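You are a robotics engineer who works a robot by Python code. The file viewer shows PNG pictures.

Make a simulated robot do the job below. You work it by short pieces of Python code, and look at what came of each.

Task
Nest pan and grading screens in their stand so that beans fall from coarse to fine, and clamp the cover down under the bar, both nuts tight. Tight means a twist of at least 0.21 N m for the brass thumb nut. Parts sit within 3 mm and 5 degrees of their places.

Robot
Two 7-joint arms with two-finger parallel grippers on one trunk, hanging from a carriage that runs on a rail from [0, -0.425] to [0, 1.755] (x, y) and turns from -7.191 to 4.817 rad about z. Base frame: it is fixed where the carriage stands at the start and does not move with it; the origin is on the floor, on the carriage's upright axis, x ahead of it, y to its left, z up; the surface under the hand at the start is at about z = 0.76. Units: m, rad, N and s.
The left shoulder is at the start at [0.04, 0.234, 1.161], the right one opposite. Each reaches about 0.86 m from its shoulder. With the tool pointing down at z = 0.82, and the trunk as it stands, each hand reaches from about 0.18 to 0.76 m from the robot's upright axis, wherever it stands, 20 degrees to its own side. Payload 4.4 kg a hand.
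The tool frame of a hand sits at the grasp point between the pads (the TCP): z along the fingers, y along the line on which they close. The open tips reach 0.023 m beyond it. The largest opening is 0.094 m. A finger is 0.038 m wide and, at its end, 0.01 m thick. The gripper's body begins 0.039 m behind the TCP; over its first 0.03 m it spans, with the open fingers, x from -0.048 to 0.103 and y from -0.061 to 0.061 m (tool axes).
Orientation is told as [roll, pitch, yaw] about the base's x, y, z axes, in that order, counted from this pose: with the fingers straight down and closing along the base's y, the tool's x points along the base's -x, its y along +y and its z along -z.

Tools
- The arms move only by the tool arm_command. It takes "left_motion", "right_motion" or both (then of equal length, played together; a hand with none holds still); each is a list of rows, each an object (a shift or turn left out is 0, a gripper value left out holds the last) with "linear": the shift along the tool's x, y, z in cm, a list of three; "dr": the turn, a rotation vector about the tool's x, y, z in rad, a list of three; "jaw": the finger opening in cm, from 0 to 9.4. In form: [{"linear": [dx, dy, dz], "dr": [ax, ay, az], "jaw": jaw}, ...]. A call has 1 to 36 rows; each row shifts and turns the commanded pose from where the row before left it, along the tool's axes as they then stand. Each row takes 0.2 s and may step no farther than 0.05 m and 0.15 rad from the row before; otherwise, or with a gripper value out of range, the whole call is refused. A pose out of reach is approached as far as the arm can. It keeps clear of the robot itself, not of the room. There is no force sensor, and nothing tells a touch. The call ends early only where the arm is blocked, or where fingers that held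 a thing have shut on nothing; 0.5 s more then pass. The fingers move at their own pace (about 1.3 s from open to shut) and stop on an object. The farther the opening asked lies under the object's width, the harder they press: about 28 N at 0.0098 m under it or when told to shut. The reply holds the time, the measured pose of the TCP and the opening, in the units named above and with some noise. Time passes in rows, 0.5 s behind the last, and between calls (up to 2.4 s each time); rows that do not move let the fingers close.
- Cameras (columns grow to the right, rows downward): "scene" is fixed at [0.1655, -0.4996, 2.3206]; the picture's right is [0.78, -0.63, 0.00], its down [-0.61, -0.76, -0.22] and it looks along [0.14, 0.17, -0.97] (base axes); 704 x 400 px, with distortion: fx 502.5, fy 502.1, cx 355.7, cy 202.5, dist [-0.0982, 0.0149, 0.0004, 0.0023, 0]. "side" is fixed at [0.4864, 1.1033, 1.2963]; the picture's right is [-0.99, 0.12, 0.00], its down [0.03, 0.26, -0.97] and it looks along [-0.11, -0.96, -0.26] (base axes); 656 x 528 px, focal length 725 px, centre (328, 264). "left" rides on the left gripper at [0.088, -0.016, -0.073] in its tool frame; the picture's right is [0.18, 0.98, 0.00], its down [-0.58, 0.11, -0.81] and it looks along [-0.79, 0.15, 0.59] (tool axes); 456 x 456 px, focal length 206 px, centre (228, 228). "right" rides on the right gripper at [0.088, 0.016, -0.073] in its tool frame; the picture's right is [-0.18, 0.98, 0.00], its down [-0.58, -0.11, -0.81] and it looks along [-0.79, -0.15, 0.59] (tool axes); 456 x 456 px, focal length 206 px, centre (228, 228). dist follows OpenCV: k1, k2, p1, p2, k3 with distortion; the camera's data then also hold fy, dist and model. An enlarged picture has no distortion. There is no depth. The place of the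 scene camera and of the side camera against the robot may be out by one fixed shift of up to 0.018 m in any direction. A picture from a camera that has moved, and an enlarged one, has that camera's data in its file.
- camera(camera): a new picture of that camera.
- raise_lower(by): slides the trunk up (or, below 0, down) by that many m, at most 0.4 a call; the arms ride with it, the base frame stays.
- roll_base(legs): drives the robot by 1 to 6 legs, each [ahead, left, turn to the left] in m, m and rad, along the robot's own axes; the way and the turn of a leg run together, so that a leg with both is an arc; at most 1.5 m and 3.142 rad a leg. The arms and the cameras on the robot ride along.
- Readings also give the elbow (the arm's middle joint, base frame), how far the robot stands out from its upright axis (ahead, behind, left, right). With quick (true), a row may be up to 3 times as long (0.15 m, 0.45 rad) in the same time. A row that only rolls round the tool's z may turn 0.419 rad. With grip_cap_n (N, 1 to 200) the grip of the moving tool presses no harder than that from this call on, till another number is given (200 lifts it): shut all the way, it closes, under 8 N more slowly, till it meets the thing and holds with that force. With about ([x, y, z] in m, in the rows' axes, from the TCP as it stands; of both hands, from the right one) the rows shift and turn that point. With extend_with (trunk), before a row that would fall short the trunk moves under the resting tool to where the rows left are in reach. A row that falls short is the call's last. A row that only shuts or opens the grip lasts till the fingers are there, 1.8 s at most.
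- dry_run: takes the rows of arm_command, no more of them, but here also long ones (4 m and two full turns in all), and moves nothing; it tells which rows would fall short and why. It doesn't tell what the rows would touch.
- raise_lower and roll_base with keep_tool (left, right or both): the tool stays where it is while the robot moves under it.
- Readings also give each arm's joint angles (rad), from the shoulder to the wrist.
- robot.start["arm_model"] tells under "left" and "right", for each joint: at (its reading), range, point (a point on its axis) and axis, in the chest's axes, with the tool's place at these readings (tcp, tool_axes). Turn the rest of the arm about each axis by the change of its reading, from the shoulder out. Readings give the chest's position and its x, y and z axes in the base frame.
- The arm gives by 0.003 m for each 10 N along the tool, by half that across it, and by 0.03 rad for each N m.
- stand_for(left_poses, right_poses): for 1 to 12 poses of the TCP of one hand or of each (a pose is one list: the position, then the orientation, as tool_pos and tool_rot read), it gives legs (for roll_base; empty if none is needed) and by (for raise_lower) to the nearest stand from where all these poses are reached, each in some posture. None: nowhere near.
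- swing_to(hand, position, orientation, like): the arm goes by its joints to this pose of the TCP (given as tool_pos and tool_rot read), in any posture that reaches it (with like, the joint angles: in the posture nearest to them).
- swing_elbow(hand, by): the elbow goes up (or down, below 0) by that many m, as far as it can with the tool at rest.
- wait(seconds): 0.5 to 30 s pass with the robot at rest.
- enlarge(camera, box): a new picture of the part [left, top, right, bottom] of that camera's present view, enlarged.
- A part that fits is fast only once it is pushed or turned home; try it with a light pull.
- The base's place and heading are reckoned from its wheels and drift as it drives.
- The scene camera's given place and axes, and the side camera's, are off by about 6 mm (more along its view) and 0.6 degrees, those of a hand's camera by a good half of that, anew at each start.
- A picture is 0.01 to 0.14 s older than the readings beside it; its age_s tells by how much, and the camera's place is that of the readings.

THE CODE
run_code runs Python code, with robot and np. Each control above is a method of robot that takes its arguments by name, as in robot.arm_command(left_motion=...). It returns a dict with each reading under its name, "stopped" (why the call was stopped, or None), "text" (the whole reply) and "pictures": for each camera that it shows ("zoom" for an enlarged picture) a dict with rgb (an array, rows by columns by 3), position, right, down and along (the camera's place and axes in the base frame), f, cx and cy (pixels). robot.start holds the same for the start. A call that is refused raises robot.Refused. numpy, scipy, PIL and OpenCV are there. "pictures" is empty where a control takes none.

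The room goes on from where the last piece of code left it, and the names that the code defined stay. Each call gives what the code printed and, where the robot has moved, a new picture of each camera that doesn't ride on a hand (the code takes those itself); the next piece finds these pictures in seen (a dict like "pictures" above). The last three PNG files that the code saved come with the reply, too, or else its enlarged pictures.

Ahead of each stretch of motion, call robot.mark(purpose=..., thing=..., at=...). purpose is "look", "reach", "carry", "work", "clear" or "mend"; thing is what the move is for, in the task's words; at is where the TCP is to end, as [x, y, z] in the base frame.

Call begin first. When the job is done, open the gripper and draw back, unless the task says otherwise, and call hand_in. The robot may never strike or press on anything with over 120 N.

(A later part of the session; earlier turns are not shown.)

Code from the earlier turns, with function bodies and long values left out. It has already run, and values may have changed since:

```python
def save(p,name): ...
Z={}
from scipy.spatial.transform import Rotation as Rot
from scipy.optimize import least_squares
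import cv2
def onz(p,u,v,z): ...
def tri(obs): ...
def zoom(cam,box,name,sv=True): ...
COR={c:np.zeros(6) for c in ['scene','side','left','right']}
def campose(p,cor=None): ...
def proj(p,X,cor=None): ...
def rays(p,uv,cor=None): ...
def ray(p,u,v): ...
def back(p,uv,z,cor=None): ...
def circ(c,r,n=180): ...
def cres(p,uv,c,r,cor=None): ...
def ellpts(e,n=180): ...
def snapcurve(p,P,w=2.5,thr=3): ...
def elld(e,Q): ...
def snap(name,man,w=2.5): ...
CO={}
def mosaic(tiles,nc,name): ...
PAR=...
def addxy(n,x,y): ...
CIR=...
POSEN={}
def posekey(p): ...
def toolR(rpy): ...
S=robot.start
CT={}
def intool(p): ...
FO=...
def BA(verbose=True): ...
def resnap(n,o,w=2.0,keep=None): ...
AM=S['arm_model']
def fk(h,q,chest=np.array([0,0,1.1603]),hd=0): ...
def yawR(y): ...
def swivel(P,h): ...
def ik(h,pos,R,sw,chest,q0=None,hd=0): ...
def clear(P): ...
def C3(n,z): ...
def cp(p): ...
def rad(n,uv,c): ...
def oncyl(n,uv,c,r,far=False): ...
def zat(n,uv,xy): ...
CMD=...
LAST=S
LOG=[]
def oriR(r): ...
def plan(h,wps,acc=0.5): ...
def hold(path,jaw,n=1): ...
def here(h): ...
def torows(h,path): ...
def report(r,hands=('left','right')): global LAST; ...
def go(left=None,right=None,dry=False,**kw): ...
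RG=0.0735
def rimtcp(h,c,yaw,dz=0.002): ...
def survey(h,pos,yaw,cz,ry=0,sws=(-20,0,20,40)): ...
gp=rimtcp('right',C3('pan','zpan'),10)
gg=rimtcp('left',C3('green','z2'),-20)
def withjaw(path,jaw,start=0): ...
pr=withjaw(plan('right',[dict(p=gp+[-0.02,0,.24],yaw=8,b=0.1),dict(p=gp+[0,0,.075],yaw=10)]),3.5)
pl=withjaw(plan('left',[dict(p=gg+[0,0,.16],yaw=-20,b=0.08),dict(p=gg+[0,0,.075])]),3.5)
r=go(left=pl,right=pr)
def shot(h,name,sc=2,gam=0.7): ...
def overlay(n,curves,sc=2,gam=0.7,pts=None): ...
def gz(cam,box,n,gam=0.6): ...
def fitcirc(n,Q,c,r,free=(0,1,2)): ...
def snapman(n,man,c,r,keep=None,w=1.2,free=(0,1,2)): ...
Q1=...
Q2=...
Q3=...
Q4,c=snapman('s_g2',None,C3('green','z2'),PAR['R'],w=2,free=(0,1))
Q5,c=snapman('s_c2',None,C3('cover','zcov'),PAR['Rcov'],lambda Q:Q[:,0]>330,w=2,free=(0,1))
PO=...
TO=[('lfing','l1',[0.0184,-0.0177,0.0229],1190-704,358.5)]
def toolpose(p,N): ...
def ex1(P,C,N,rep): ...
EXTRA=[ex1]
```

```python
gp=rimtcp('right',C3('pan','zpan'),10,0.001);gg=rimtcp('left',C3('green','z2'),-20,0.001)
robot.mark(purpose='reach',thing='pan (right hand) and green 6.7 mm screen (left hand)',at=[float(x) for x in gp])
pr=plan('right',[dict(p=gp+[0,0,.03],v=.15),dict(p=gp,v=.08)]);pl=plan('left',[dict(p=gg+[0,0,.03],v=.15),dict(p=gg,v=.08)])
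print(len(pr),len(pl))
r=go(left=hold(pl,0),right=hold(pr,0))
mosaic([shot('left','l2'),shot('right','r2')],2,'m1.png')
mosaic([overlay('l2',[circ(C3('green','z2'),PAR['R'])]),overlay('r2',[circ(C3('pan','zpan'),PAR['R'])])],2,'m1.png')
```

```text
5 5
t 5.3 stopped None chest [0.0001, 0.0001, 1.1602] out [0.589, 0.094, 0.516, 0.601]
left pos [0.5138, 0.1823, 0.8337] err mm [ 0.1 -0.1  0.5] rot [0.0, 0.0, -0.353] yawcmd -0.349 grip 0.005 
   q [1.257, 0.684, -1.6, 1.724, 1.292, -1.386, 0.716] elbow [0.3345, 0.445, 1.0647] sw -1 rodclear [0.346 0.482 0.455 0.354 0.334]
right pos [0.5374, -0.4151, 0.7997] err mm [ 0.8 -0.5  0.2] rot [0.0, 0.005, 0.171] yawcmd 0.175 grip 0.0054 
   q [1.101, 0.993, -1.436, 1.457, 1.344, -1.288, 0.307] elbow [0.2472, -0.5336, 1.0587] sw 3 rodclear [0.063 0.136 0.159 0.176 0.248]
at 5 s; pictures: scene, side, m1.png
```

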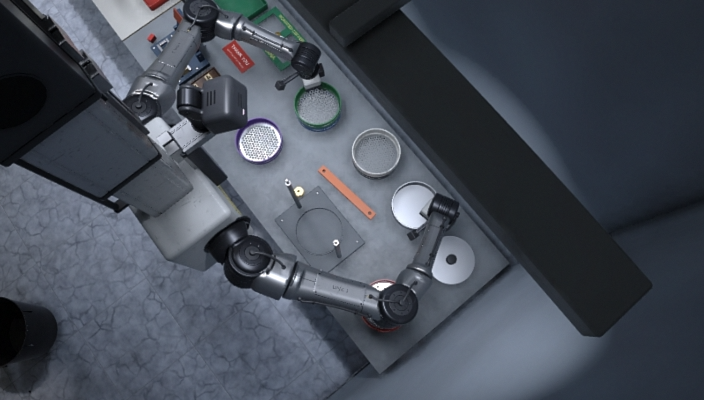

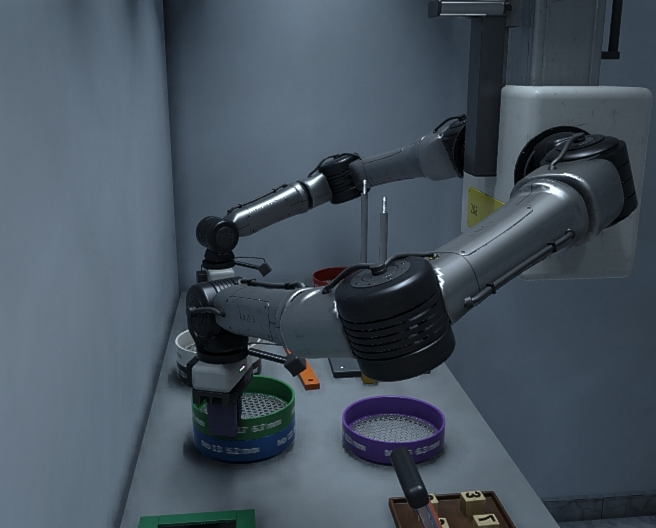

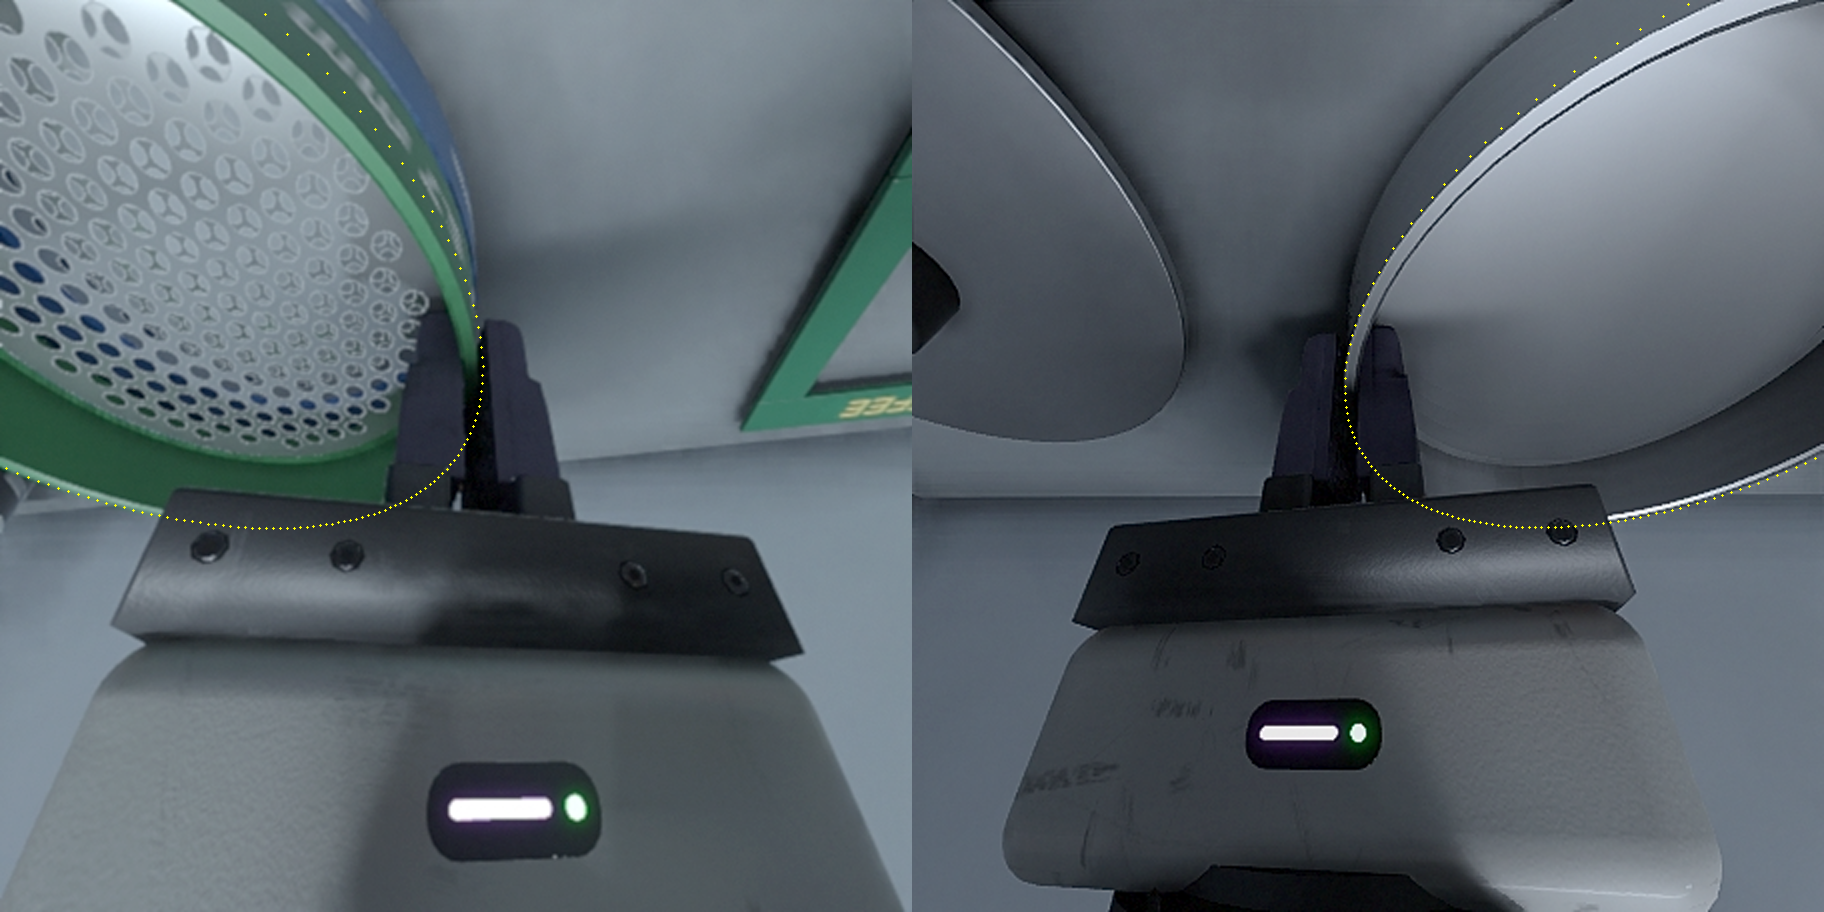

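```python
gz('side',[180,365,310,470],'t1');gz('scene',[260,70,380,138],'t2');gz('scene',[355,170,475,238],'t3')
mosaic([overlay('t1',[circ(C3('green','z2'),PAR['R'],90)],1),overlay('t2',[circ(C3('green','z2'),PAR['R'],60)],1),overlay('t3',[circ(C3('pan','zpan'),PAR['R'],60)],1)],2,'m1.png')
```

```text
at 5 s; pictures: m1.png
```

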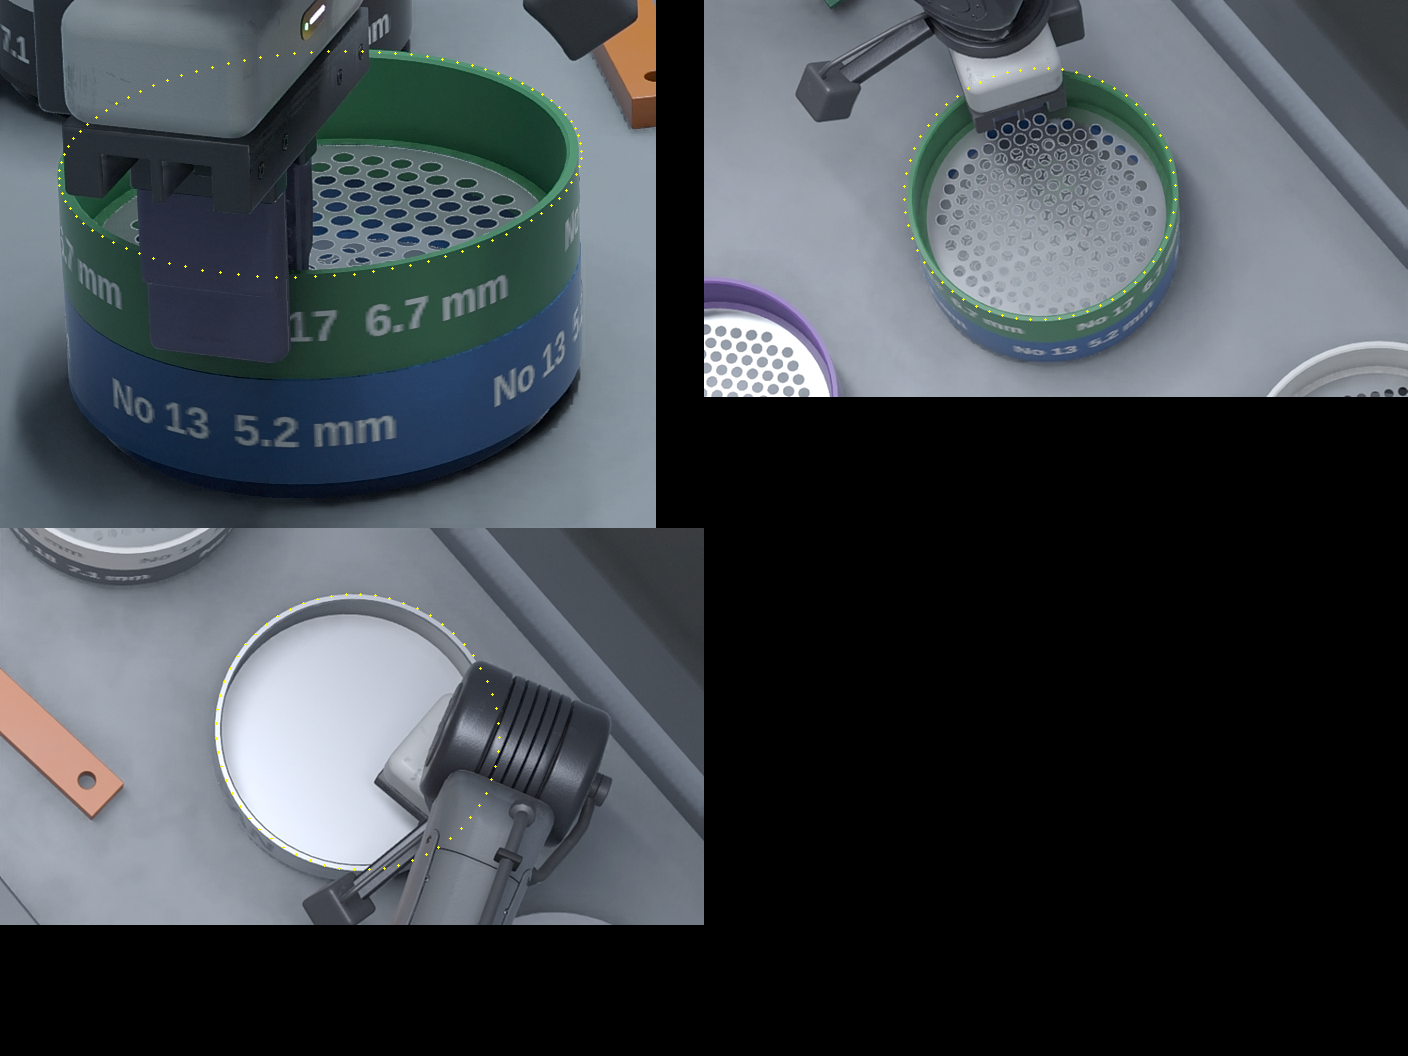

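```python
Q,c=snapman('l2',np.array([(203,0),(310,90),(400,195),(455,285),(150,512),(70,492),(5,468)])/2,C3('green','z2'),PAR['R'],lambda Q:(Q[:,0]<78)|(Q[:,1]<160));print(c,len(Q),fitcirc('l2',Q,C3('green','z2'),PAR['R'],(0,1))[0]);i1=overlay('l2',[circ(c,PAR['R'])],pts=Q)
Q,c=snapman('r2',(np.array([(1722,0),(1580,78),(1470,170),(1385,280),(1620,519),(1720,498),(1815,455)])-[912,0])/2,C3('pan','zpan'),PAR['R'],lambda Q:(Q[:,0]>352)|(Q[:,1]<160));print(c,len(Q));i2=overlay('r2',[circ(c,PAR['R'])],pts=Q)
print(snapman('t2',None,C3('green','z2'),PAR['R'],lambda Q:Q[:,1]>110,w=3,free=(0,1))[1],snapman('t1',None,C3('green','z2'),PAR['R'],lambda Q:Q[:,0]>380,w=3,free=(0,1))[1],C3('green','z2'))
print(snapman('t3',None,C3('pan','zpan'),PAR['R'],lambda Q:(Q[:,0]<350)|(Q[:,1]<125),w=2,free=(0,1))[1],C3('pan','zpan'))
gz('left',[0,0,280,280],'l2z');gz('right',[176,0,456,280],'r2z')
mosaic([i1,i2,overlay('l2z',[circ(C3('green','z2'),PAR['R'])]),overlay('r2z',[circ(C3('pan','zpan'),PAR['R'])])],2,'m1.png')
```

```text
[0.4523 0.1625 0.857 ] 15 [0.4857 0.1127 0.8322]
[ 0.5257 -0.3418  0.7964] 44
[0.4892 0.1118 0.8322] [0.4892 0.1116 0.8322] [0.4885 0.1133 0.8322]
[ 0.5233 -0.3419  0.7985] [ 0.5239 -0.3422  0.7985]
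at 5 s; pictures: m1.png
```

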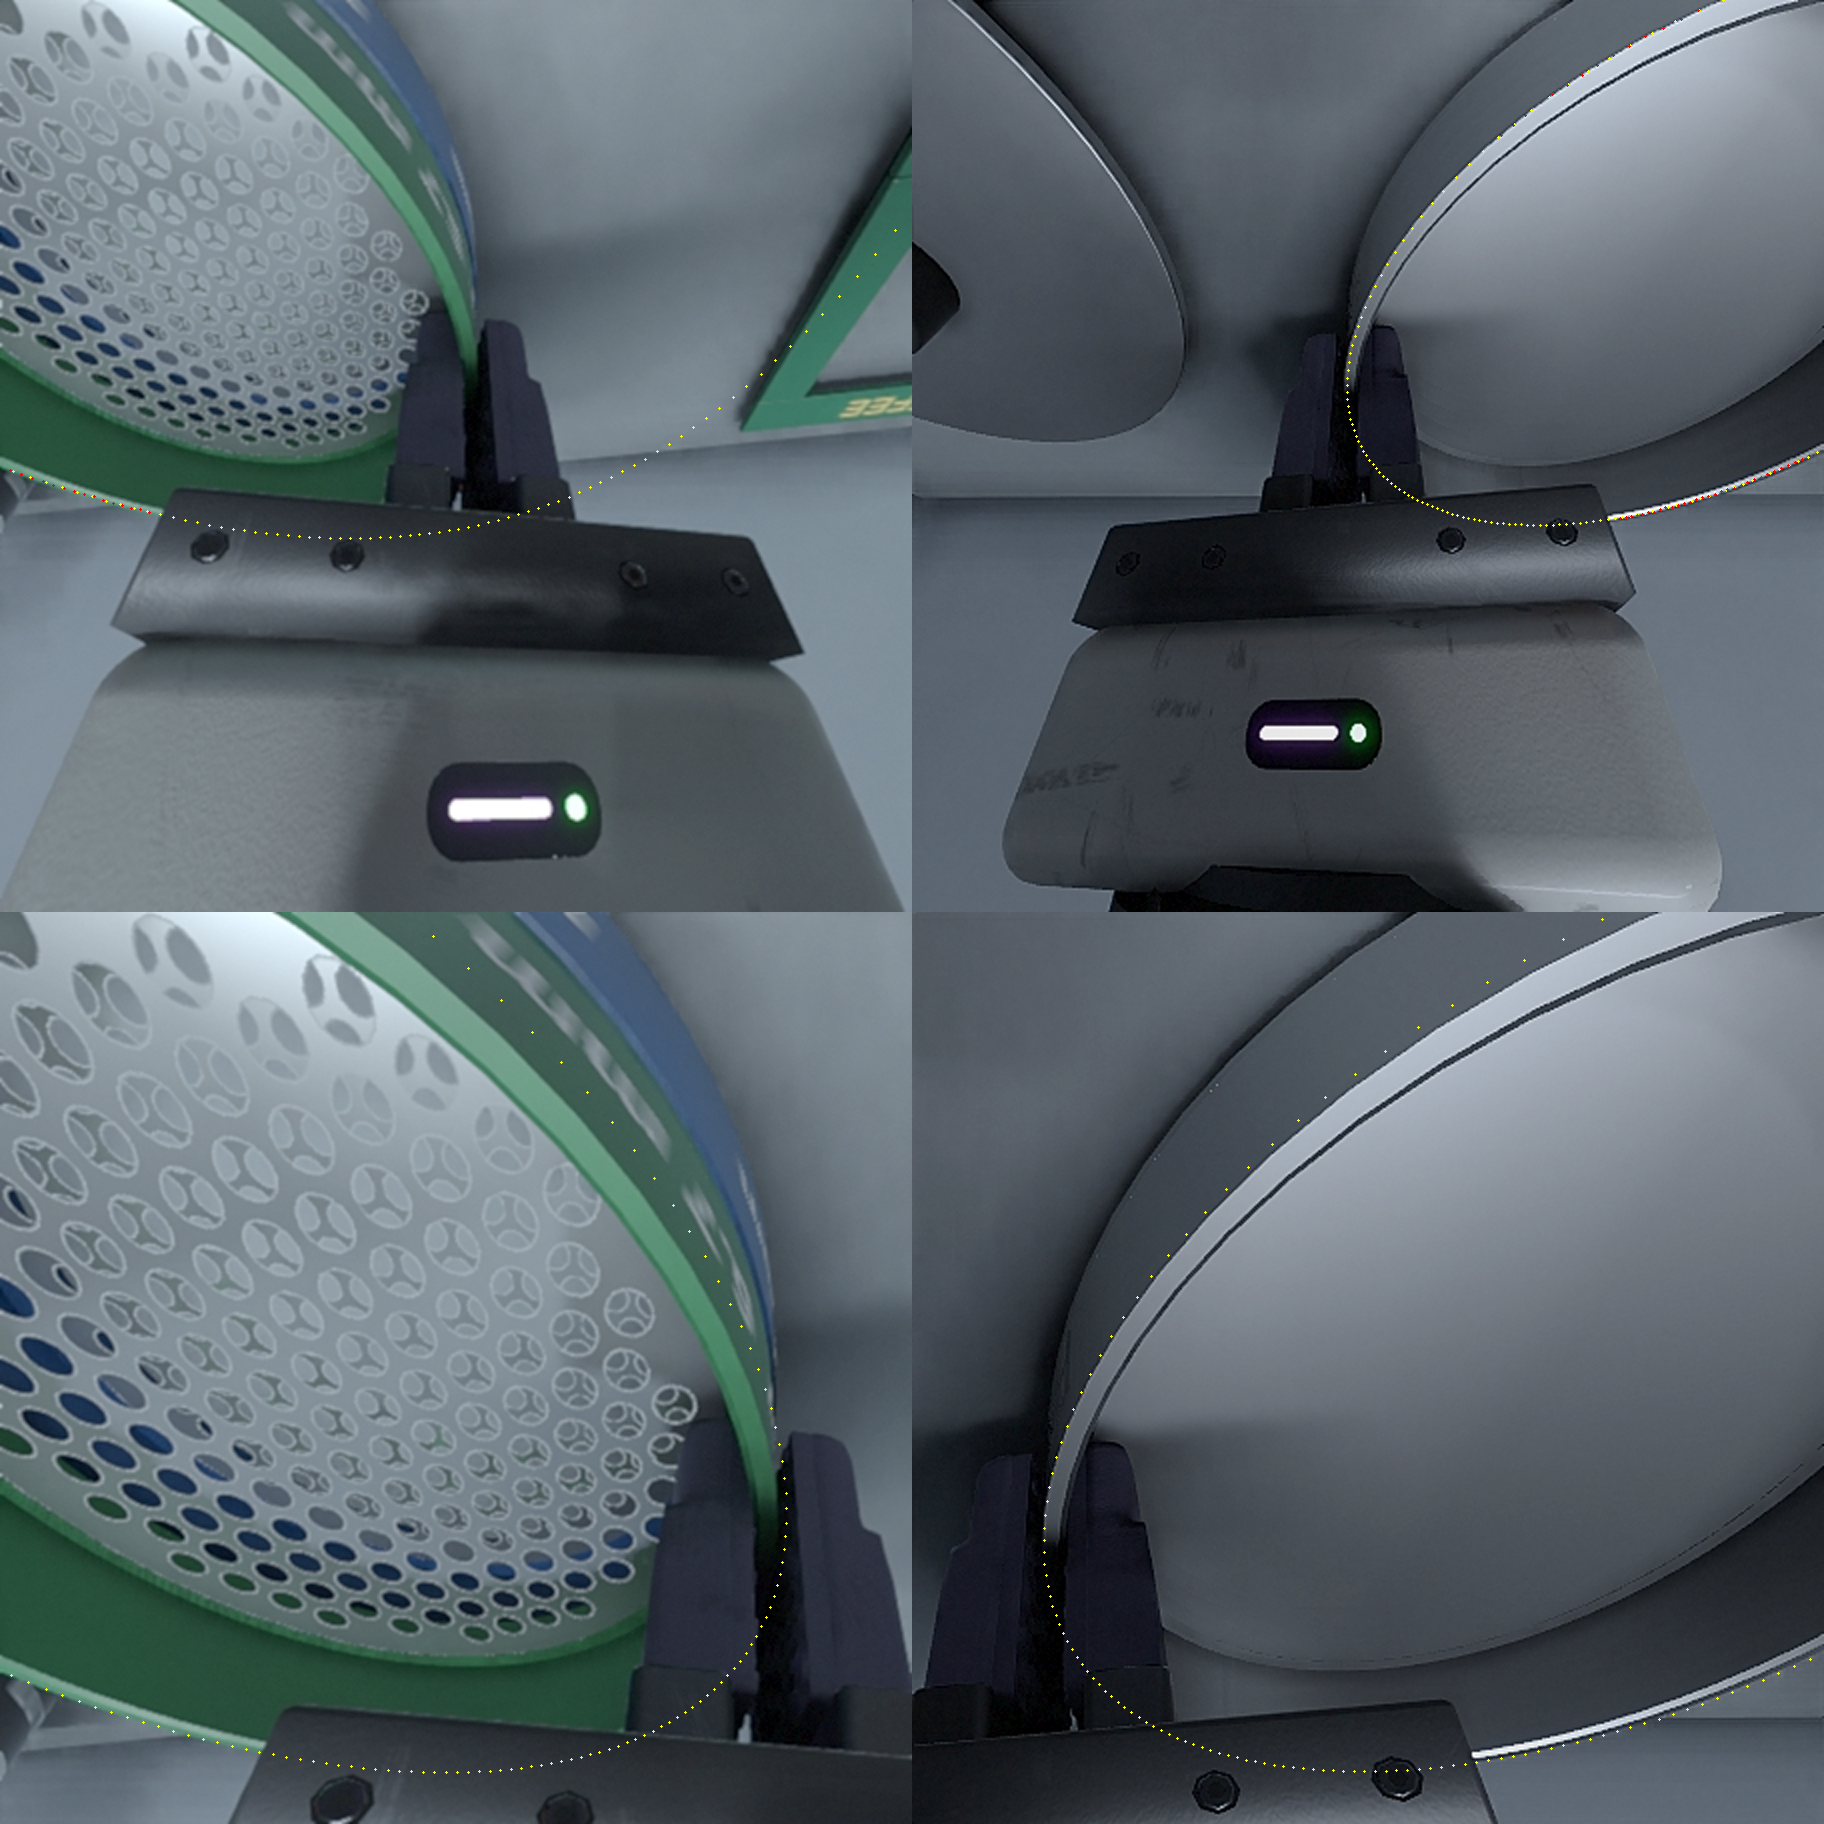

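```python
Q,c=snapman('l2',np.array([(203,0),(310,90),(400,195),(455,285),(150,512),(70,492),(5,468)])/2,[0.492,0.111,0.830],PAR['R'],lambda Q:(Q[:,0]<78)|(Q[:,1]<160));print(c,len(Q));CO[('l2','green2')]=Q
Q,c=snapman('r2',None,[0.5257,-0.3418,0.7964],PAR['R'],lambda Q:(Q[:,0]>352)|(Q[:,1]<160));print(c,len(Q));CO[('r2','pan2')]=Q
Z['t1g']=Z['t1'];Z['t2g']=Z['t2'];Z['t3p']=Z['t3']
CO[('t2g','green2')]=snapman('t2',None,[0.4892,0.1118,0.8322],PAR['R'],lambda Q:Q[:,1]>110,free=(0,1))[0]
CO[('t1g','green2')]=snapman('t1',None,[0.4892,0.1118,0.8322],PAR['R'],lambda Q:Q[:,0]>380,free=(0,1))[0]
CO[('t3p','pan2')]=snapman('t3',None,C3('pan','zpan'),PAR['R'],lambda Q:(Q[:,0]<350)|(Q[:,1]<125),w=2,free=(0,1))[0]
Q,c=snapman('r2',(np.array([(948,0),(1060,105),(1140,205),(1185,330),(1160,410),(1060,441),(920,412)])-[912,0])/2,C3('cover','zcov'),PAR['Rcov']);print(c,len(Q));CO[('r2','cover')]=Q
addxy('green2',.4892,.1118);addxy('pan2',.5233,-.3419);CIR['green2']=('green2','z2','R');CIR['pan2']=('pan2','zpan','R')
FS={c:1.0 for c in COR}
def proj(p,X,cor=None):
    o,R=campose(p,cor); Y=(np.atleast_2d(X)-o)@R;f=p['f']*FS[p['cam']]
    return np.c_[p['cx']+f*Y[:,0]/Y[:,2],p['cy']+f*Y[:,1]/Y[:,2]]
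def rays(p,uv,cor=None):
    o,R=campose(p,cor);uv=np.atleast_2d(uv).astype(float);f=p['f']*FS[p['cam']]
    return o,np.c_[(uv[:,0]-p['cx'])/f,(uv[:,1]-p['cy'])/f,np.ones(len(uv))]@R.T
for c in COR:PAR['fs_'+c]=1.0
FSIG=0.01
def BA(verbose=True):
    keys=list(PAR);cams=list(COR)
    used={n for n,_ in CO}|{o[0] for o in PO}|{o[1] for o in TO}
    pk=sorted({posekey(Z[n]) for n in used if Z[n]['cam'] in('left','right')})
    x0=np.r_[[PAR[k] for k in keys],np.concatenate([COR[c] for c in cams]),np.concatenate([POSEN.get(k,np.zeros(6)) for k in pk])]
    sub={k:Q[np.linspace(0,len(Q)-1,min(40,len(Q))).astype(int)] for k,Q in CO.items()}
    def un(x):
        P=dict(zip(keys,x));n=len(keys);C={c:x[n+6*i:n+6*i+6] for i,c in enumerate(cams)};n+=24
        for c in cams:FS[c]=P['fs_'+c]
        return P,C,{k:x[n+6*i:n+6*i+6] for i,k in enumerate(pk)}
    def res(x,rep=False):
        P,C,N=un(x);r=[]
        def cc(p): return {p['cam']:C[p['cam']]+N.get(posekey(p),0)}
        for (n,o),Q in sub.items():
            a,zz,rr=CIR[o];e=cres(Z[n],Q,np.array([P[a+'x'],P[a+'y'],P[zz]]),P[rr],cc(Z[n]));r.append(e/2.5)
            if rep:print(n,o,'%.2f %.2f'%(e.mean(),e.std()),end=' | ')
        for n,a,zz,u,v in PO:
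            e=proj(Z[n],[P[a+'x'],P[a+'y'],P[zz]],cc(Z[n]))[0]-[u,v];r.append(e/0.8)
            if rep and abs(e).max()>1:print(n,a,zz,e.round(1))
        for n,sx,sy,zz,u,v in FO:
            e=proj(intool(Z[n]),[sx*P['fw'],sy*P['fy'],P[zz]],C)[0]-[u/2,v/2];r.append(e/2.0)
            if rep:print(n,e.round(1),end=' ')
        r.append([(P['fzt']-0.0228)/0.0005,(P['fy']-0.0475)/0.0004]+[(P['fs_'+c]-1)/FSIG for c in cams])
        for f in EXTRA: r.append(f(P,C,N,rep))
        for c in cams:
            s=(0.012,0.008) if c in('scene','side') else (0.004,0.005)
            r+= [C[c][:3]/s[0],C[c][3:]/s[1]]
        for k in pk: r+=[N[k][:3]/0.0005,N[k][3:]/0.002]
        return np.concatenate(r)
    s=least_squares(res,x0,loss='soft_l1',f_scale=1.5,x_scale=0.001,max_nfev=7)
    P,C,N=un(s.x);PAR.update(P);COR.update(C);POSEN.update(N)
    if verbose:res(s.x,True)
    sd=np.sqrt(np.diag(np.linalg.pinv(s.jac.T@s.jac)))
    print('cost',s.cost);print('; '.join('%s %.4f(%.1f)'%(k,P[k],1000*sd[i]) for i,k in enumerate(keys)));print(COR)
BA()
```

```text
[0.4523 0.1625 0.857 ] 15
[ 0.5259 -0.3423  0.7966] 65
[ 0.5015 -0.5417  0.7697] 90
r_pan pan 0.47 0.42 | l_pan pan 0.18 0.43 | s_wp pan 0.22 0.43 | pan pan -0.75 1.75 | r_white white 0.20 0.44 | l_white white -0.04 0.46 | s_wp white 0.03 0.21 | a white -0.05 0.51 | l_green green -0.66 1.72 | s_pg green 0.14 0.22 | a green -0.07 0.30 | s_pg purple -0.44 0.78 | purple purple 0.16 0.24 | s_red red 0.07 0.23 | red red -0.14 0.27 | r_cover cover -0.24 0.39 | s_pc cover 0.16 0.31 | l1 green -0.38 0.32 | r1 pan 0.59 0.45 | r1 cover -0.05 0.38 | s_g2 green -0.01 0.24 | s_c2 cover 0.21 0.30 | l2 green2 -0.20 0.37 | r2 pan2 -0.17 0.46 | t2g green2 -0.08 0.18 | t1g green2 -0.01 0.27 | t3p pan2 0.23 0.23 | r2 cover 0.02 0.36 | b cornA zplate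 [ 0.  -1.3]
b rod2 zplate [-0.4  2.1]
s_pc cover zknob [1.8 0.4]
s_stand1 barc zbar [-0.2 -1.4]
rf1 [ 0.1 -1. ] rf1 [-0.  -0.8] rf2 [-0.8 -1.2] rf2 [0.  2.4] rf2 [0.5 0.4] lf1 [-0.1  1.4] lf1 [ 0.5 -1.5] lf1 [-0.3  1.4] lf2 [0.6 0.3] lf2 [0.6 0.6] lf2 [-0.6 -2.2] tool lfing [-0.372  -0.5023]
cost 58.87992285219211
R 0.0764(0.1); z2 0.8318(0.6); z1 0.7989(0.7); zpan 0.7981(0.6); zcov 0.7716(0.9); Rcov 0.0756(0.2); zriv 0.7745(0.7); znut 0.7792(0.7); zbar 0.7720(0.7); zplate 0.7738(0.7); zsh 1.0599(0.7); zknob 0.7893(0.7); ztip 1.0869(0.7); panx 0.5246(0.7); pany -0.3423(0.5); whitex 0.5323(0.6); whitey -0.1345(0.5); greenx 0.4886(0.6); greeny 0.1137(0.6); purplex 0.2683(0.7); purpley 0.1438(0.9); redx 0.2475(0.9); redy -0.5189(0.8); coverx 0.5001(0.9); covery -0.5419(0.6); bar_hole_nearx 0.3724(0.7); bar_hole_neary -0.0653(0.7); bar_hole_farx 0.3979(0.7); bar_hole_fary -0.2674(0.7); nut_nearx 0.2662(0.7); nut_neary -0.0699(0.8); nut_farx 0.1594(0.9); nut_fary -0.3685(0.9); rivAx 0.3098(0.7); rivAy -0.1108(0.8); rivBx 0.1663(0.8); rivBy -0.1105(0.9); rivCx 0.3097(0.8); rivCy -0.3141(0.8); rivDx 0.1657(0.9); rivDy -0.3137(0.9); rod1x 0.2381(0.7); rod1y -0.1107(0.8); rod2x 0.2378(0.7); rod2y -0.3146(0.8); cornAx 0.3274(0.7); cornAy -0.0933(0.8); cornBx 0.1493(0.8); cornBy -0.0929(0.9); barcx 0.4124(0.7); barcy -0.2813(0.6); fw 0.0185(0.2); fy 0.0476(0.3); fzt 0.0227(0.4); fzu -0.0281(0.5); green2x 0.4894(0.6); green2y 0.1121(0.7); pan2x 0.5242(0.7); pan2y -0.3421(0.5); fs_scene 0.9989(6.3); fs_side 1.0014(3.0); fs_left 1.0009(4.0); fs_right 1.0051(3.8)
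{'scene': array([-0.0108, -0.0008, -0.0117,  0.0047,  0.0018,  0.0063]), 'side': array([ 0.0041, -0.0004, -0.0076,  0.0021,  0.0018, -0.0003]), 'left': array([-0.0014,  0.0014,  0.0061,  0.0016,  0.0006,  0.0033]), 'right': array([ 0.0028,  0.001 , -0.0068, -0.005 , -0.006 , -0.0005])}
at 5 s; pictures: none, as the robot has not moved
```

```python
def fitcirc(n,Q,c,r,free=(0,1,2),loss='cauchy'):
    p=Z[n];c=np.array(c,float);free=list(free)
    def f(x):
        k=c.copy();k[free]=x;return cres(p,Q,k,r,cp(p))
    s=least_squares(f,c[free],loss=loss,f_scale=0.6,x_scale=0.001);c[free]=s.x;return c,s.fun
def snapman(n,man,c,r,keep=None,w=1.5,free=(0,1,2)):
    p=Z[n]
    if man is not None:c,_=fitcirc(n,np.array(man,float),c,r,free,'linear')
    for ww in(w,1.2):
        Q=snapcurve(p,proj(p,circ(c,r,240),cp(p)),ww)
        if keep is not None:Q=Q[keep(Q)]
        c,e=fitcirc(n,Q,c,r,free,'soft_l1')
    return Q[abs(e)<0.8],c
Q,c=snapman('l2',np.array([(203,0),(310,90),(400,195),(455,285),(150,512),(70,492),(5,468)])/2,[0.492,0.111,0.830],PAR['R'],lambda Q:(Q[:,0]<78)|(Q[:,1]<160),w=2.5);print(c,len(Q));CO[('l2','green2')]=Q
ST=(C3('rod1',0)+C3('rod2',0))/2;print(ST)
for cz in(1.29,):
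    sws=(0,20,40)
    survey('right',rimtcp('right',C3('green2','z1'),40),40,cz,sws=sws)
    survey('right',rimtcp('right',C3('white','z1'),15),15,cz,sws=sws)
    survey('right',rimtcp('right',C3('purple','z1'),70),70,cz,sws=sws)
    survey('right',rimtcp('right',C3('red','z1'),90),90,cz,sws=sws)
    survey('right',C3('cover',0.797),90,cz,sws=sws)
    survey('right',[0.42,-0.2,0.85],90,cz,sws=sws)
    for z in(0.815,0.91,1.04):
        for yaw in(90,105):survey('right',rimtcp('right',np.r_[ST[:2],z],yaw),yaw,cz,sws=sws)
    survey('left',rimtcp('left',np.r_[ST[:2],0.97],-90),-90,cz,sws=sws)
```

```text
[0.4879 0.1113 0.8317] 27
[ 0.2379 -0.2127  0.    ]
right [0.537 0.056 0.801] 40 1.29
   sw0 [0.063 0.067 0.092 0.148 0.274] e0.000 [ 0.37 -0.18  1.11] [ 1.1  -0.07 -1.82  0.87  1.32 -1.11  0.35]
   sw20 [0.077 0.082 0.107 0.159 0.274] e0.000 [ 0.38 -0.16  1.15] [ 1.22 -0.12 -2.13  0.87  1.62 -0.96  0.37]
   sw40 [0.087 0.094 0.119 0.167 0.274] e0.000 [ 0.39 -0.14  1.18] [ 1.33 -0.21 -2.44  0.87  1.97 -0.81  0.33]
right [ 0.551 -0.206  0.801] 15 1.29
   sw0 [0.026 0.042 0.067 0.126 0.26 ] e0.000 [ 0.33 -0.39  1.11] [ 1.02  0.52 -1.61  1.23  1.2  -1.13  0.54]
   sw20 [0.062 0.077 0.102 0.149 0.26 ] e0.000 [ 0.36 -0.38  1.16] [ 1.23  0.48 -2.    1.23  1.44 -0.93  0.61]
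   sw40 [0.094 0.113 0.138 0.172 0.26 ] e0.000 [ 0.39 -0.35  1.21] [ 1.4   0.37 -2.37  1.23  1.72 -0.71  0.6 ]
right [0.337 0.119 0.801] 70 1.29
   sw0 [0.056 0.06  0.075 0.087 0.181] e0.000 [ 0.36 -0.17  1.11] [ 1.1  -0.09 -2.03  1.45  1.11 -1.15  0.53]
   sw20 [0.077 0.083 0.096 0.108 0.181] e0.000 [ 0.38 -0.13  1.17] [ 1.28 -0.21 -2.28  1.45  1.3  -0.92  0.64]
   sw40 [0.101 0.11  0.121 0.13  0.181] e0.000 [ 0.38 -0.08  1.22] [ 1.43 -0.37 -2.51  1.45  1.51 -0.68  0.69]
right [ 0.321 -0.519  0.801] 90 1.29
   sw0 [0.188 0.243 0.221 0.171 0.155] e0.000 [ 0.03 -0.56  1.11] [-0.22  1.08 -0.27  1.67  1.   -1.17 -1.34]
   sw20 [0.191 0.247 0.228 0.175 0.155] e0.000 [ 0.08 -0.59  1.17] [ 0.12  1.29 -0.84  1.67  1.14 -0.93 -1.18]
   sw40 [0.189 0.244 0.225 0.175 0.155] e0.000 [ 0.14 -0.59  1.22] [ 1.09  1.33 -2.03  1.67  1.26 -0.67 -1.04]
right [ 0.5   -0.542  0.797] 90 1.29
   sw0 [0.104 0.124 0.149 0.188 0.281] e0.000 [ 0.21 -0.52  1.11] [ 0.7   0.92 -1.08  1.    1.27 -1.11 -1.56]
   sw20 [0.115 0.138 0.163 0.2   0.281] e0.000 [ 0.24 -0.52  1.15] [ 0.96  0.96 -1.6   1.    1.56 -0.94 -1.52]
   sw40 [0.121 0.145 0.17  0.205 0.281] e0.000 [ 0.27 -0.51  1.19] [ 1.21  0.92 -2.12  1.    1.88 -0.76 -1.56]
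right [ 0.42 -0.2   0.85] 90 1.29
   sw0 [0.073 0.089 0.075 0.076 0.136] e0.000 [ 0.28 -0.47  1.13] [ 0.99  0.77 -1.64  1.85  1.02 -1.25 -0.38]
   sw20 [0.102 0.121 0.105 0.102 0.136] e0.000 [ 0.33 -0.45  1.2 ] [ 1.33  0.69 -2.1   1.85  1.14 -0.99 -0.23]
   sw40 [0.132 0.159 0.139 0.128 0.136] e0.000 [ 0.37 -0.4   1.26] [ 1.57  0.52 -2.47  1.85  1.23 -0.72 -0.08]
right [ 0.311 -0.213  0.817] 90 1.29
   sw0 [0.09  0.109 0.051 0.    0.057] e0.000 [ 0.23 -0.5   1.1 ] [ 0.79  0.88 -1.66  2.07  0.77 -1.25 -0.22]
   sw20 [0.093 0.112 0.062 0.027 0.057] e0.000 [ 0.3  -0.48  1.17] [ 1.18  0.78 -2.17  2.07  0.81 -1.02  0.03]
   sw40 [0.109 0.13  0.082 0.051 0.057] e0.000 [ 0.36 -0.43  1.22] [ 1.44  0.58 -2.54  2.07  0.79 -0.79  0.31]
right [ 0.309 -0.194  0.817] 105 1.29
   sw0 [0.078 0.095 0.04  0.003 0.043] e0.000 [ 0.24 -0.49  1.1 ] [ 0.85  0.83 -1.74  2.07  0.77 -1.25 -0.41]
   sw20 [0.085 0.102 0.056 0.033 0.043] e0.000 [ 0.31 -0.46  1.17] [ 1.21  0.72 -2.2   2.07  0.81 -1.02 -0.16]
   sw40 [0.106 0.127 0.083 0.06  0.043] e0.000 [ 0.37 -0.4   1.22] [ 1.45  0.51 -2.55  2.07  0.78 -0.8   0.12]
right [ 0.311 -0.213  0.912] 90 1.29
   sw0 [0.114 0.136 0.067 0.008 0.057] e0.000 [ 0.24 -0.52  1.15] [ 0.97  0.95 -1.66  2.29  0.92 -1.39 -0.15]
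   sw20 [0.134 0.162 0.097 0.035 0.057] e0.000 [ 0.3  -0.5   1.23] [ 1.42  0.85 -2.2   2.29  0.96 -1.12  0.05]
   sw40 [0.158 0.194 0.132 0.058 0.057] e0.000 [ 0.35 -0.44  1.3 ] [ 1.7   0.63 -2.57  2.29  0.93 -0.85  0.28]
right [ 0.309 -0.194  0.912] 105 1.29
   sw0 [0.103 0.123 0.057 0.012 0.043] e0.000 [ 0.26 -0.51  1.15] [ 1.02  0.9  -1.72  2.3   0.92 -1.39 -0.34]
   sw20 [0.127 0.153 0.092 0.043 0.043] e0.000 [ 0.32 -0.48  1.23] [ 1.43  0.78 -2.21  2.3   0.96 -1.12 -0.14]
   sw40 [0.156 0.191 0.132 0.063 0.043] e0.000 [ 0.37 -0.42  1.3 ] [ 1.69  0.56 -2.56  2.3   0.93 -0.85  0.1 ]
right [ 0.311 -0.213  1.042] 90 1.29
   sw0 [0.149 0.181 0.127 0.089 0.104] e0.000 [ 0.26 -0.53  1.23] [ 1.3   1.01 -1.62  2.49  1.27 -1.52 -0.07]
   sw20 [0.186 0.238 0.181 0.116 0.104] e0.000 [ 0.29 -0.51  1.33] [ 1.81  0.9  -2.2   2.49  1.3  -1.19  0.03]
   sw39 [0.212 0.288 0.227 0.124 0.104] e0.000 [ 0.31 -0.46  1.42] [ 2.1   0.69 -2.57  2.49  1.3  -0.87  0.13]
right [ 0.309 -0.194  1.042] 105 1.29
   sw0 [0.141 0.171 0.121 0.092 0.094] e0.000 [ 0.28 -0.52  1.23] [ 1.33  0.94 -1.65  2.5   1.27 -1.52 -0.26]
   sw20 [0.181 0.231 0.178 0.114 0.094] e0.000 [ 0.31 -0.49  1.33] [ 1.79  0.83 -2.17  2.5   1.3  -1.19 -0.16]
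   sw40 [0.211 0.287 0.228 0.114 0.094] e0.000 [ 0.33 -0.44  1.42] [ 2.08  0.62 -2.53  2.5   1.3  -0.86 -0.06]
left [ 0.311 -0.213  0.972] -90 1.29
   sw0 [0.219 0.196 0.138 0.07  0.066] e0.000 [0.38 0.1  1.2 ] [ 1.34 -0.29 -1.83  1.55  1.35 -1.38  0.31]
   sw20 [0.238 0.216 0.16  0.079 0.066] e0.000 [0.38 0.07 1.28] [ 1.57 -0.37 -2.02  1.55  1.58 -1.12  0.34]
   sw27 [0.245 0.224 0.167 0.081 0.067] e0.001 [0.37 0.06 1.3 ] [ 1.65 -0.4  -2.09  1.55  1.67 -1.03  0.33]
at 5 s; pictures: none, as the robot has not moved
```

```python
robot.mark(purpose='carry',thing='pan (right hand), green screen lifted off the blue (left hand)',at=[float(x) for x in CMD['right']['p']+[0,0,.16]])
c0=np.array(LAST['chest position'])
r=robot.raise_lower(by=0.16)
dz=r['chest position'][2]-c0[2]
for h in CMD:CMD[h]['p'][2]+=dz
report(r)
def fit5(obs,c,r,tilt=(0,0)):
    """obs: list of (name,Q). fit centre and tilt (dz/dx,dz/dy)"""
    def res1(n,Q,x):
        p=Z[n];nn=np.array([-x[3],-x[4],1]);nn/=np.linalg.norm(nn)
        def f(w):
            o,d=rays(p,w,cp(p));X=o+d*(((x[:3]-o)@nn)/(d@nn))[:,None];return np.linalg.norm(X-x[:3],axis=1)-r
        e=f(Q);return e/(np.hypot(f(Q+[.5,0])-e,f(Q+[0,.5])-e)*2)
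    s=least_squares(lambda x:np.concatenate([res1(n,Q,x) for n,Q in obs]),np.r_[c,tilt],loss='soft_l1',f_scale=0.5,x_scale=[.001]*3+[.01]*2)
    return s.x,np.median(abs(s.fun))
def circ5(x,r,n=180):
    X=circ([0,0,0],r,n);return X@Rot.from_rotvec([x[4],-x[3],0]).as_matrix().T+x[:3]
def boxfor(cam,X,m=1.25):
    p=dict(S['pictures'][cam],cam=cam) if cam in('scene','side') else dict(robot.camera(camera=cam)['pictures'][cam],cam=cam)
    uv=proj(p,X)
    if cam=='scene':
        x=(uv-[p['cx'],p['cy']])/p['f'];r2=(x**2).sum(1)[:,None];uv=x*(1-0.0982*r2+0.0149*r2**2)*p['f']+[p['cx'],p['cy']]
    H,W=p['rgb'].shape[:2];c=(uv.max(0)+uv.min(0))/2;s=(uv.max(0)-uv.min(0))/2*m;k=max(s[0]/W,s[1]/H);s=np.array([W,H])*min(k,.5);c=np.clip(c,s,[W,H]-s)
    return list(np.r_[c-s,c+s])
def look(cam,X,n,m=1.25,gam=0.7): return gz(cam,boxfor(cam,np.array(X),m),n,gam)
def heldc(h):
    c=CMD[h];return c['p']+oriR(c['r'])@np.array([0,RG*(1 if h=='right' else -1),0.001])
t=[]
for h in('left','right'):
    X=circ(heldc(h),PAR['R'],60)
    for cam in('side','scene'):look(cam,np.r_[X,X-[0,0,.04]],h+cam);t.append(overlay(h+cam,[X],1))
mosaic(t,2,'m1.png')
```

```text
t 8.0 stopped None chest [-0.0022, 0.0005, 1.3197] out [0.588, 0.094, 0.516, 0.601]
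left pos [0.5134, 0.1818, 0.9931] err mm [-0.3 -0.6  0.4] rot [0.004, 0.0, -0.353] yawcmd -0.349 grip 0.005 
   q [1.271, 0.682, -1.621, 1.724, 1.297, -1.375, 0.723] elbow [0.3367, 0.4447, 1.2267] sw 0 rodclear [0.404 0.499 0.466 0.358 0.338]
right pos [0.5369, -0.4146, 0.9592] err mm [ 0.3 -0.   0.2] rot [-0.003, 0.003, 0.173] yawcmd 0.175 grip 0.0053 
   q [1.11, 0.993, -1.452, 1.457, 1.346, -1.281, 0.309] elbow [0.2453, -0.5349, 1.2209] sw 3 rodclear [0.156 0.173 0.187 0.194 0.248]
at 8 s; pictures: scene, side, m1.png
```

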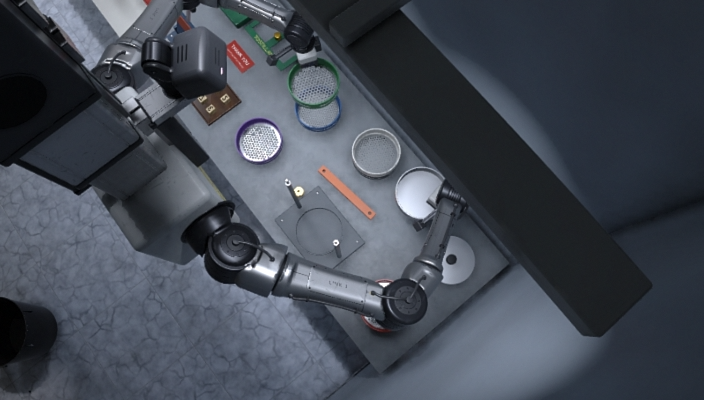

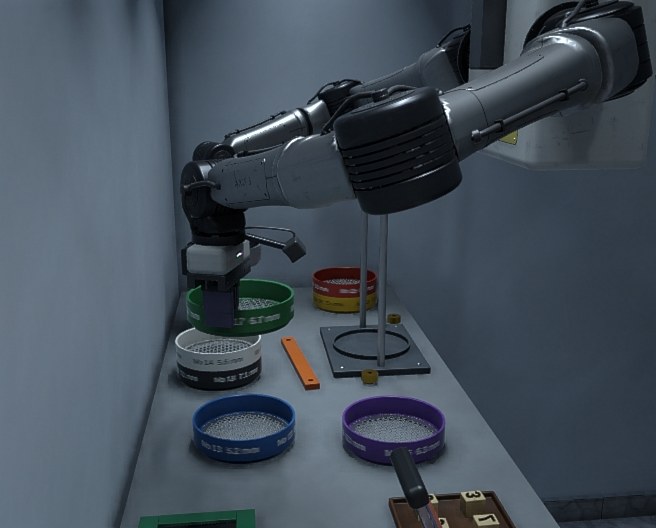

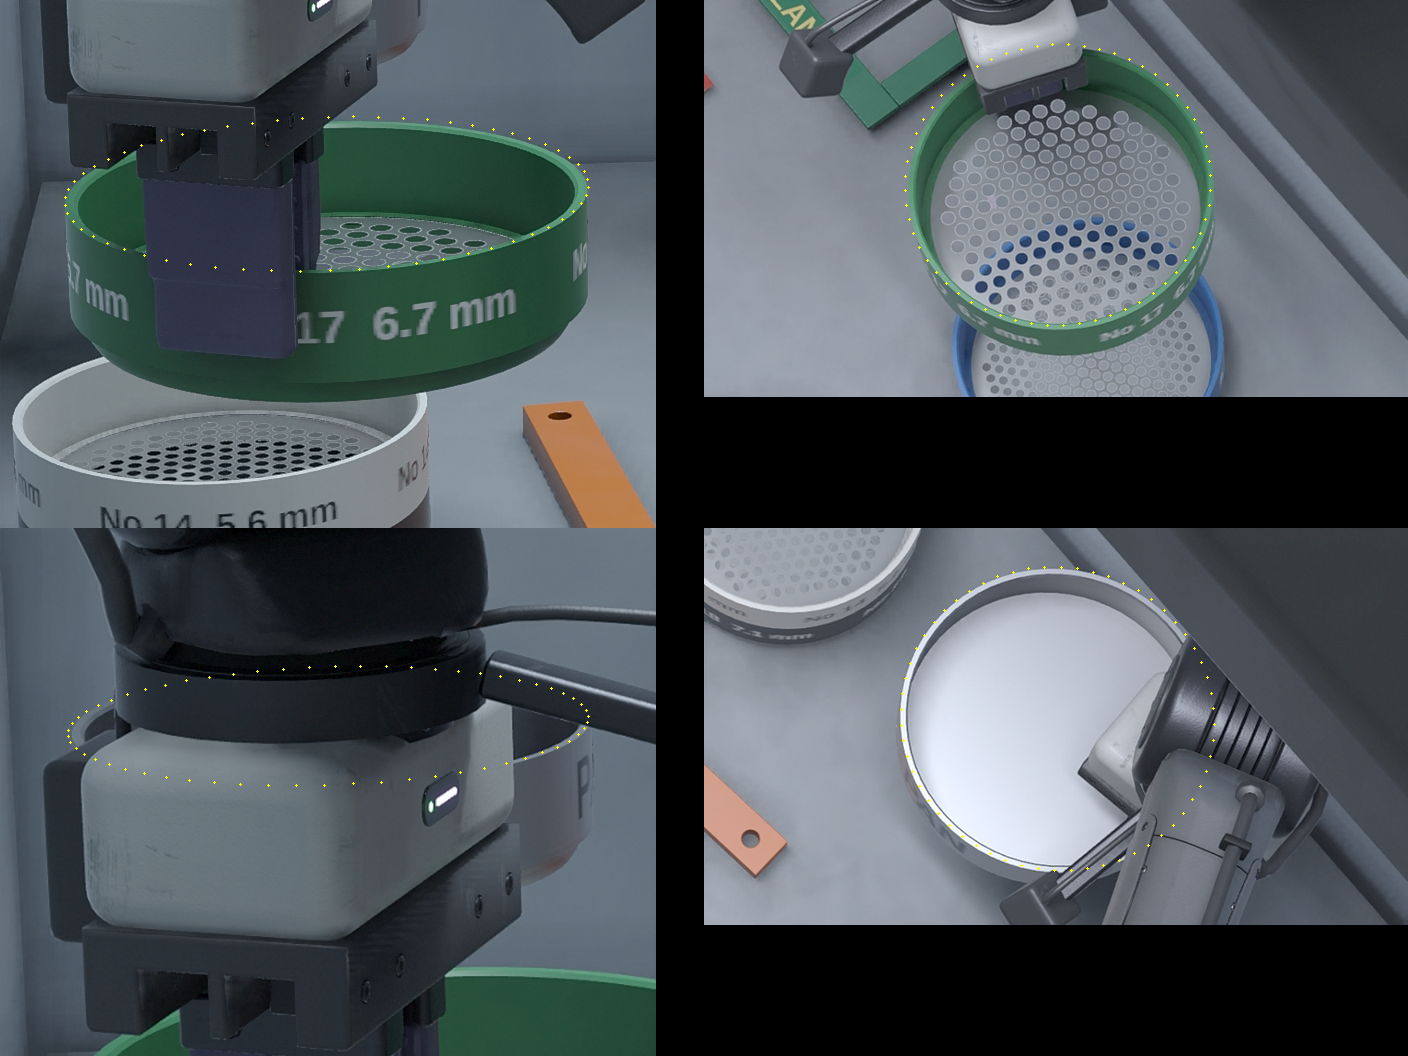

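```python
def jac(h,q,ch):
    t,R,_=fk(h,q,ch);J=np.zeros((6,7))
    for i in range(7):
        d=np.array(q,float);d[i]+=1e-5;t2,R2,_=fk(h,d,ch);J[:,i]=np.r_[t2-t,Rot.from_matrix(R2@R.T).as_rotvec()]/1e-5
    return t,R,J
def sim(h,path,q=None,ch=None,show=True):
    q=np.array(LAST[h+'_joint angles'] if q is None else q,float);ch=np.array(LAST['chest position']) if ch is None else ch;mc=9;my=9;rg=np.array(AM[h]['range']);ml=9
    for p,r,j in path:
        for k in(3,2,1,1):
            t,R,J=jac(h,q,ch);q=q+np.linalg.pinv(J)@np.r_[p-t,Rot.from_matrix(oriR(r)@R.T).as_rotvec()]/k
        P=fk(h,q,ch)[2];mc=np.minimum(mc,clear(P));my=min(my,P[3,1]);ml=np.minimum(ml,np.minimum(q-rg[:,0],rg[:,1]-q))
    if show:print(h,'n',len(path),'end sw %.0f'%np.degrees(swivel(P,h)),'elbow',P[3].round(3),'minclear',mc.round(3),'min elbow y %.3f'%my,'q',q.round(2),'lim',ml.round(2))
    return q
ch0=np.array([0,0,1.16])
for h,yaw in(('right',10),('left',-20)):
    a=np.array(S[h+'_tool_pos']);b=np.array(LOG[0][0][h+'_tool_pos'])
    sim(h,[(a+(b-a)*t,np.array([0,0,np.radians(yaw)*t]),0) for t in np.linspace(0,1,12)],AM[h]['at'],ch0)
    c=np.array(LOG[1][0][h+'_tool_pos'])
    sim(h,[(b+(c-b)*t,np.array([0,0,np.radians(yaw)]),0) for t in np.linspace(0,1,5)],LOG[0][0][h+'_joint angles'],ch0)
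YS=100
def at(c,yaw,h='right'): return rimtcp(h,np.array(c,float),yaw,0.001)
pr=plan('right',[dict(p=at([0.36,ST[1],0.895],YS),yaw=YS,b=0.06,v=.2),dict(p=at([ST[0],ST[1],0.835],YS),v=.12)])
sim('right',pr)
for sw in(20,30,40):
    q,_=ik('right',CMD['right']['p'],oriR(CMD['right']['r']),np.radians(sw),np.array(LAST['chest position']));print(fk('right',q,np.array(LAST['chest position']))[2][3]);sim('right',pr,q)
```

```text
right n 12 end sw 0 elbow [ 0.244 -0.543  1.093] minclear [0.072 0.148 0.169 0.182 0.215] min elbow y -0.592 q [ 1.23  1.05 -1.43  1.56  1.4  -1.41  0.34] lim [ 1.31  1.23  1.13  0.62  1.11 -0.    2.41]
right n 5 end sw 3 elbow [ 0.249 -0.531  1.062] minclear [0.062 0.136 0.159 0.177 0.249] min elbow y -0.543 q [ 1.11  0.99 -1.45  1.46  1.35 -1.28  0.31] lim [1.75 1.39 1.11 0.96 1.46 0.59 2.67]
left n 12 end sw -14 elbow [0.325 0.452 1.047] minclear [0.28  0.288 0.282 0.265 0.245] min elbow y 0.201 q [ 1.16  0.7  -1.27  1.81  1.28 -1.67  0.7 ] lim [ 1.36  0.39  1.3   0.68  1.31 -0.    1.53]
left n 5 end sw -0 elbow [0.335 0.447 1.066] minclear [0.346 0.483 0.455 0.354 0.334] min elbow y 0.447 q [ 1.27  0.68 -1.61  1.73  1.3  -1.38  0.72] lim [1.59 1.09 0.95 0.7  1.46 0.52 2.26]
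right n 21 end sw 3 elbow [ 0.247 -0.488  1.139] minclear [0.097 0.101 0.043 0.006 0.049] min elbow y -0.530 q [ 0.88  0.82 -1.8   2.04  0.77 -1.19 -0.32] lim [1.86 1.19 0.77 0.48 1.52 0.73 2.5 ]
[ 0.2709 -0.5254  1.2761]
right n 21 end sw 20 elbow [ 0.305 -0.464  1.19 ] minclear [0.107 0.113 0.059 0.029 0.049] min elbow y -0.525 q [ 1.18  0.73 -2.18  2.04  0.81 -1.01 -0.11] lim [1.53 1.11 0.38 0.48 1.32 0.93 2.62]
[ 0.2869 -0.5149  1.3067]
right n 21 end sw 30 elbow [ 0.334 -0.441  1.217] minclear [0.117 0.124 0.072 0.042 0.049] min elbow y -0.515 q [ 1.31  0.64 -2.37  2.04  0.81 -0.9   0.02] lim [1.37 1.02 0.2  0.48 1.19 1.06 2.69]
[ 0.3037 -0.499   1.3344]
right n 21 end sw 38 elbow [ 0.356 -0.417  1.239] minclear [0.127 0.136 0.085 0.053 0.049] min elbow y -0.498 q [ 1.4   0.56 -2.5   2.04  0.79 -0.81  0.13] lim [1.25 0.91 0.05 0.48 1.05 1.18 2.72]
at 8 s; pictures: none, as the robot has not moved
```

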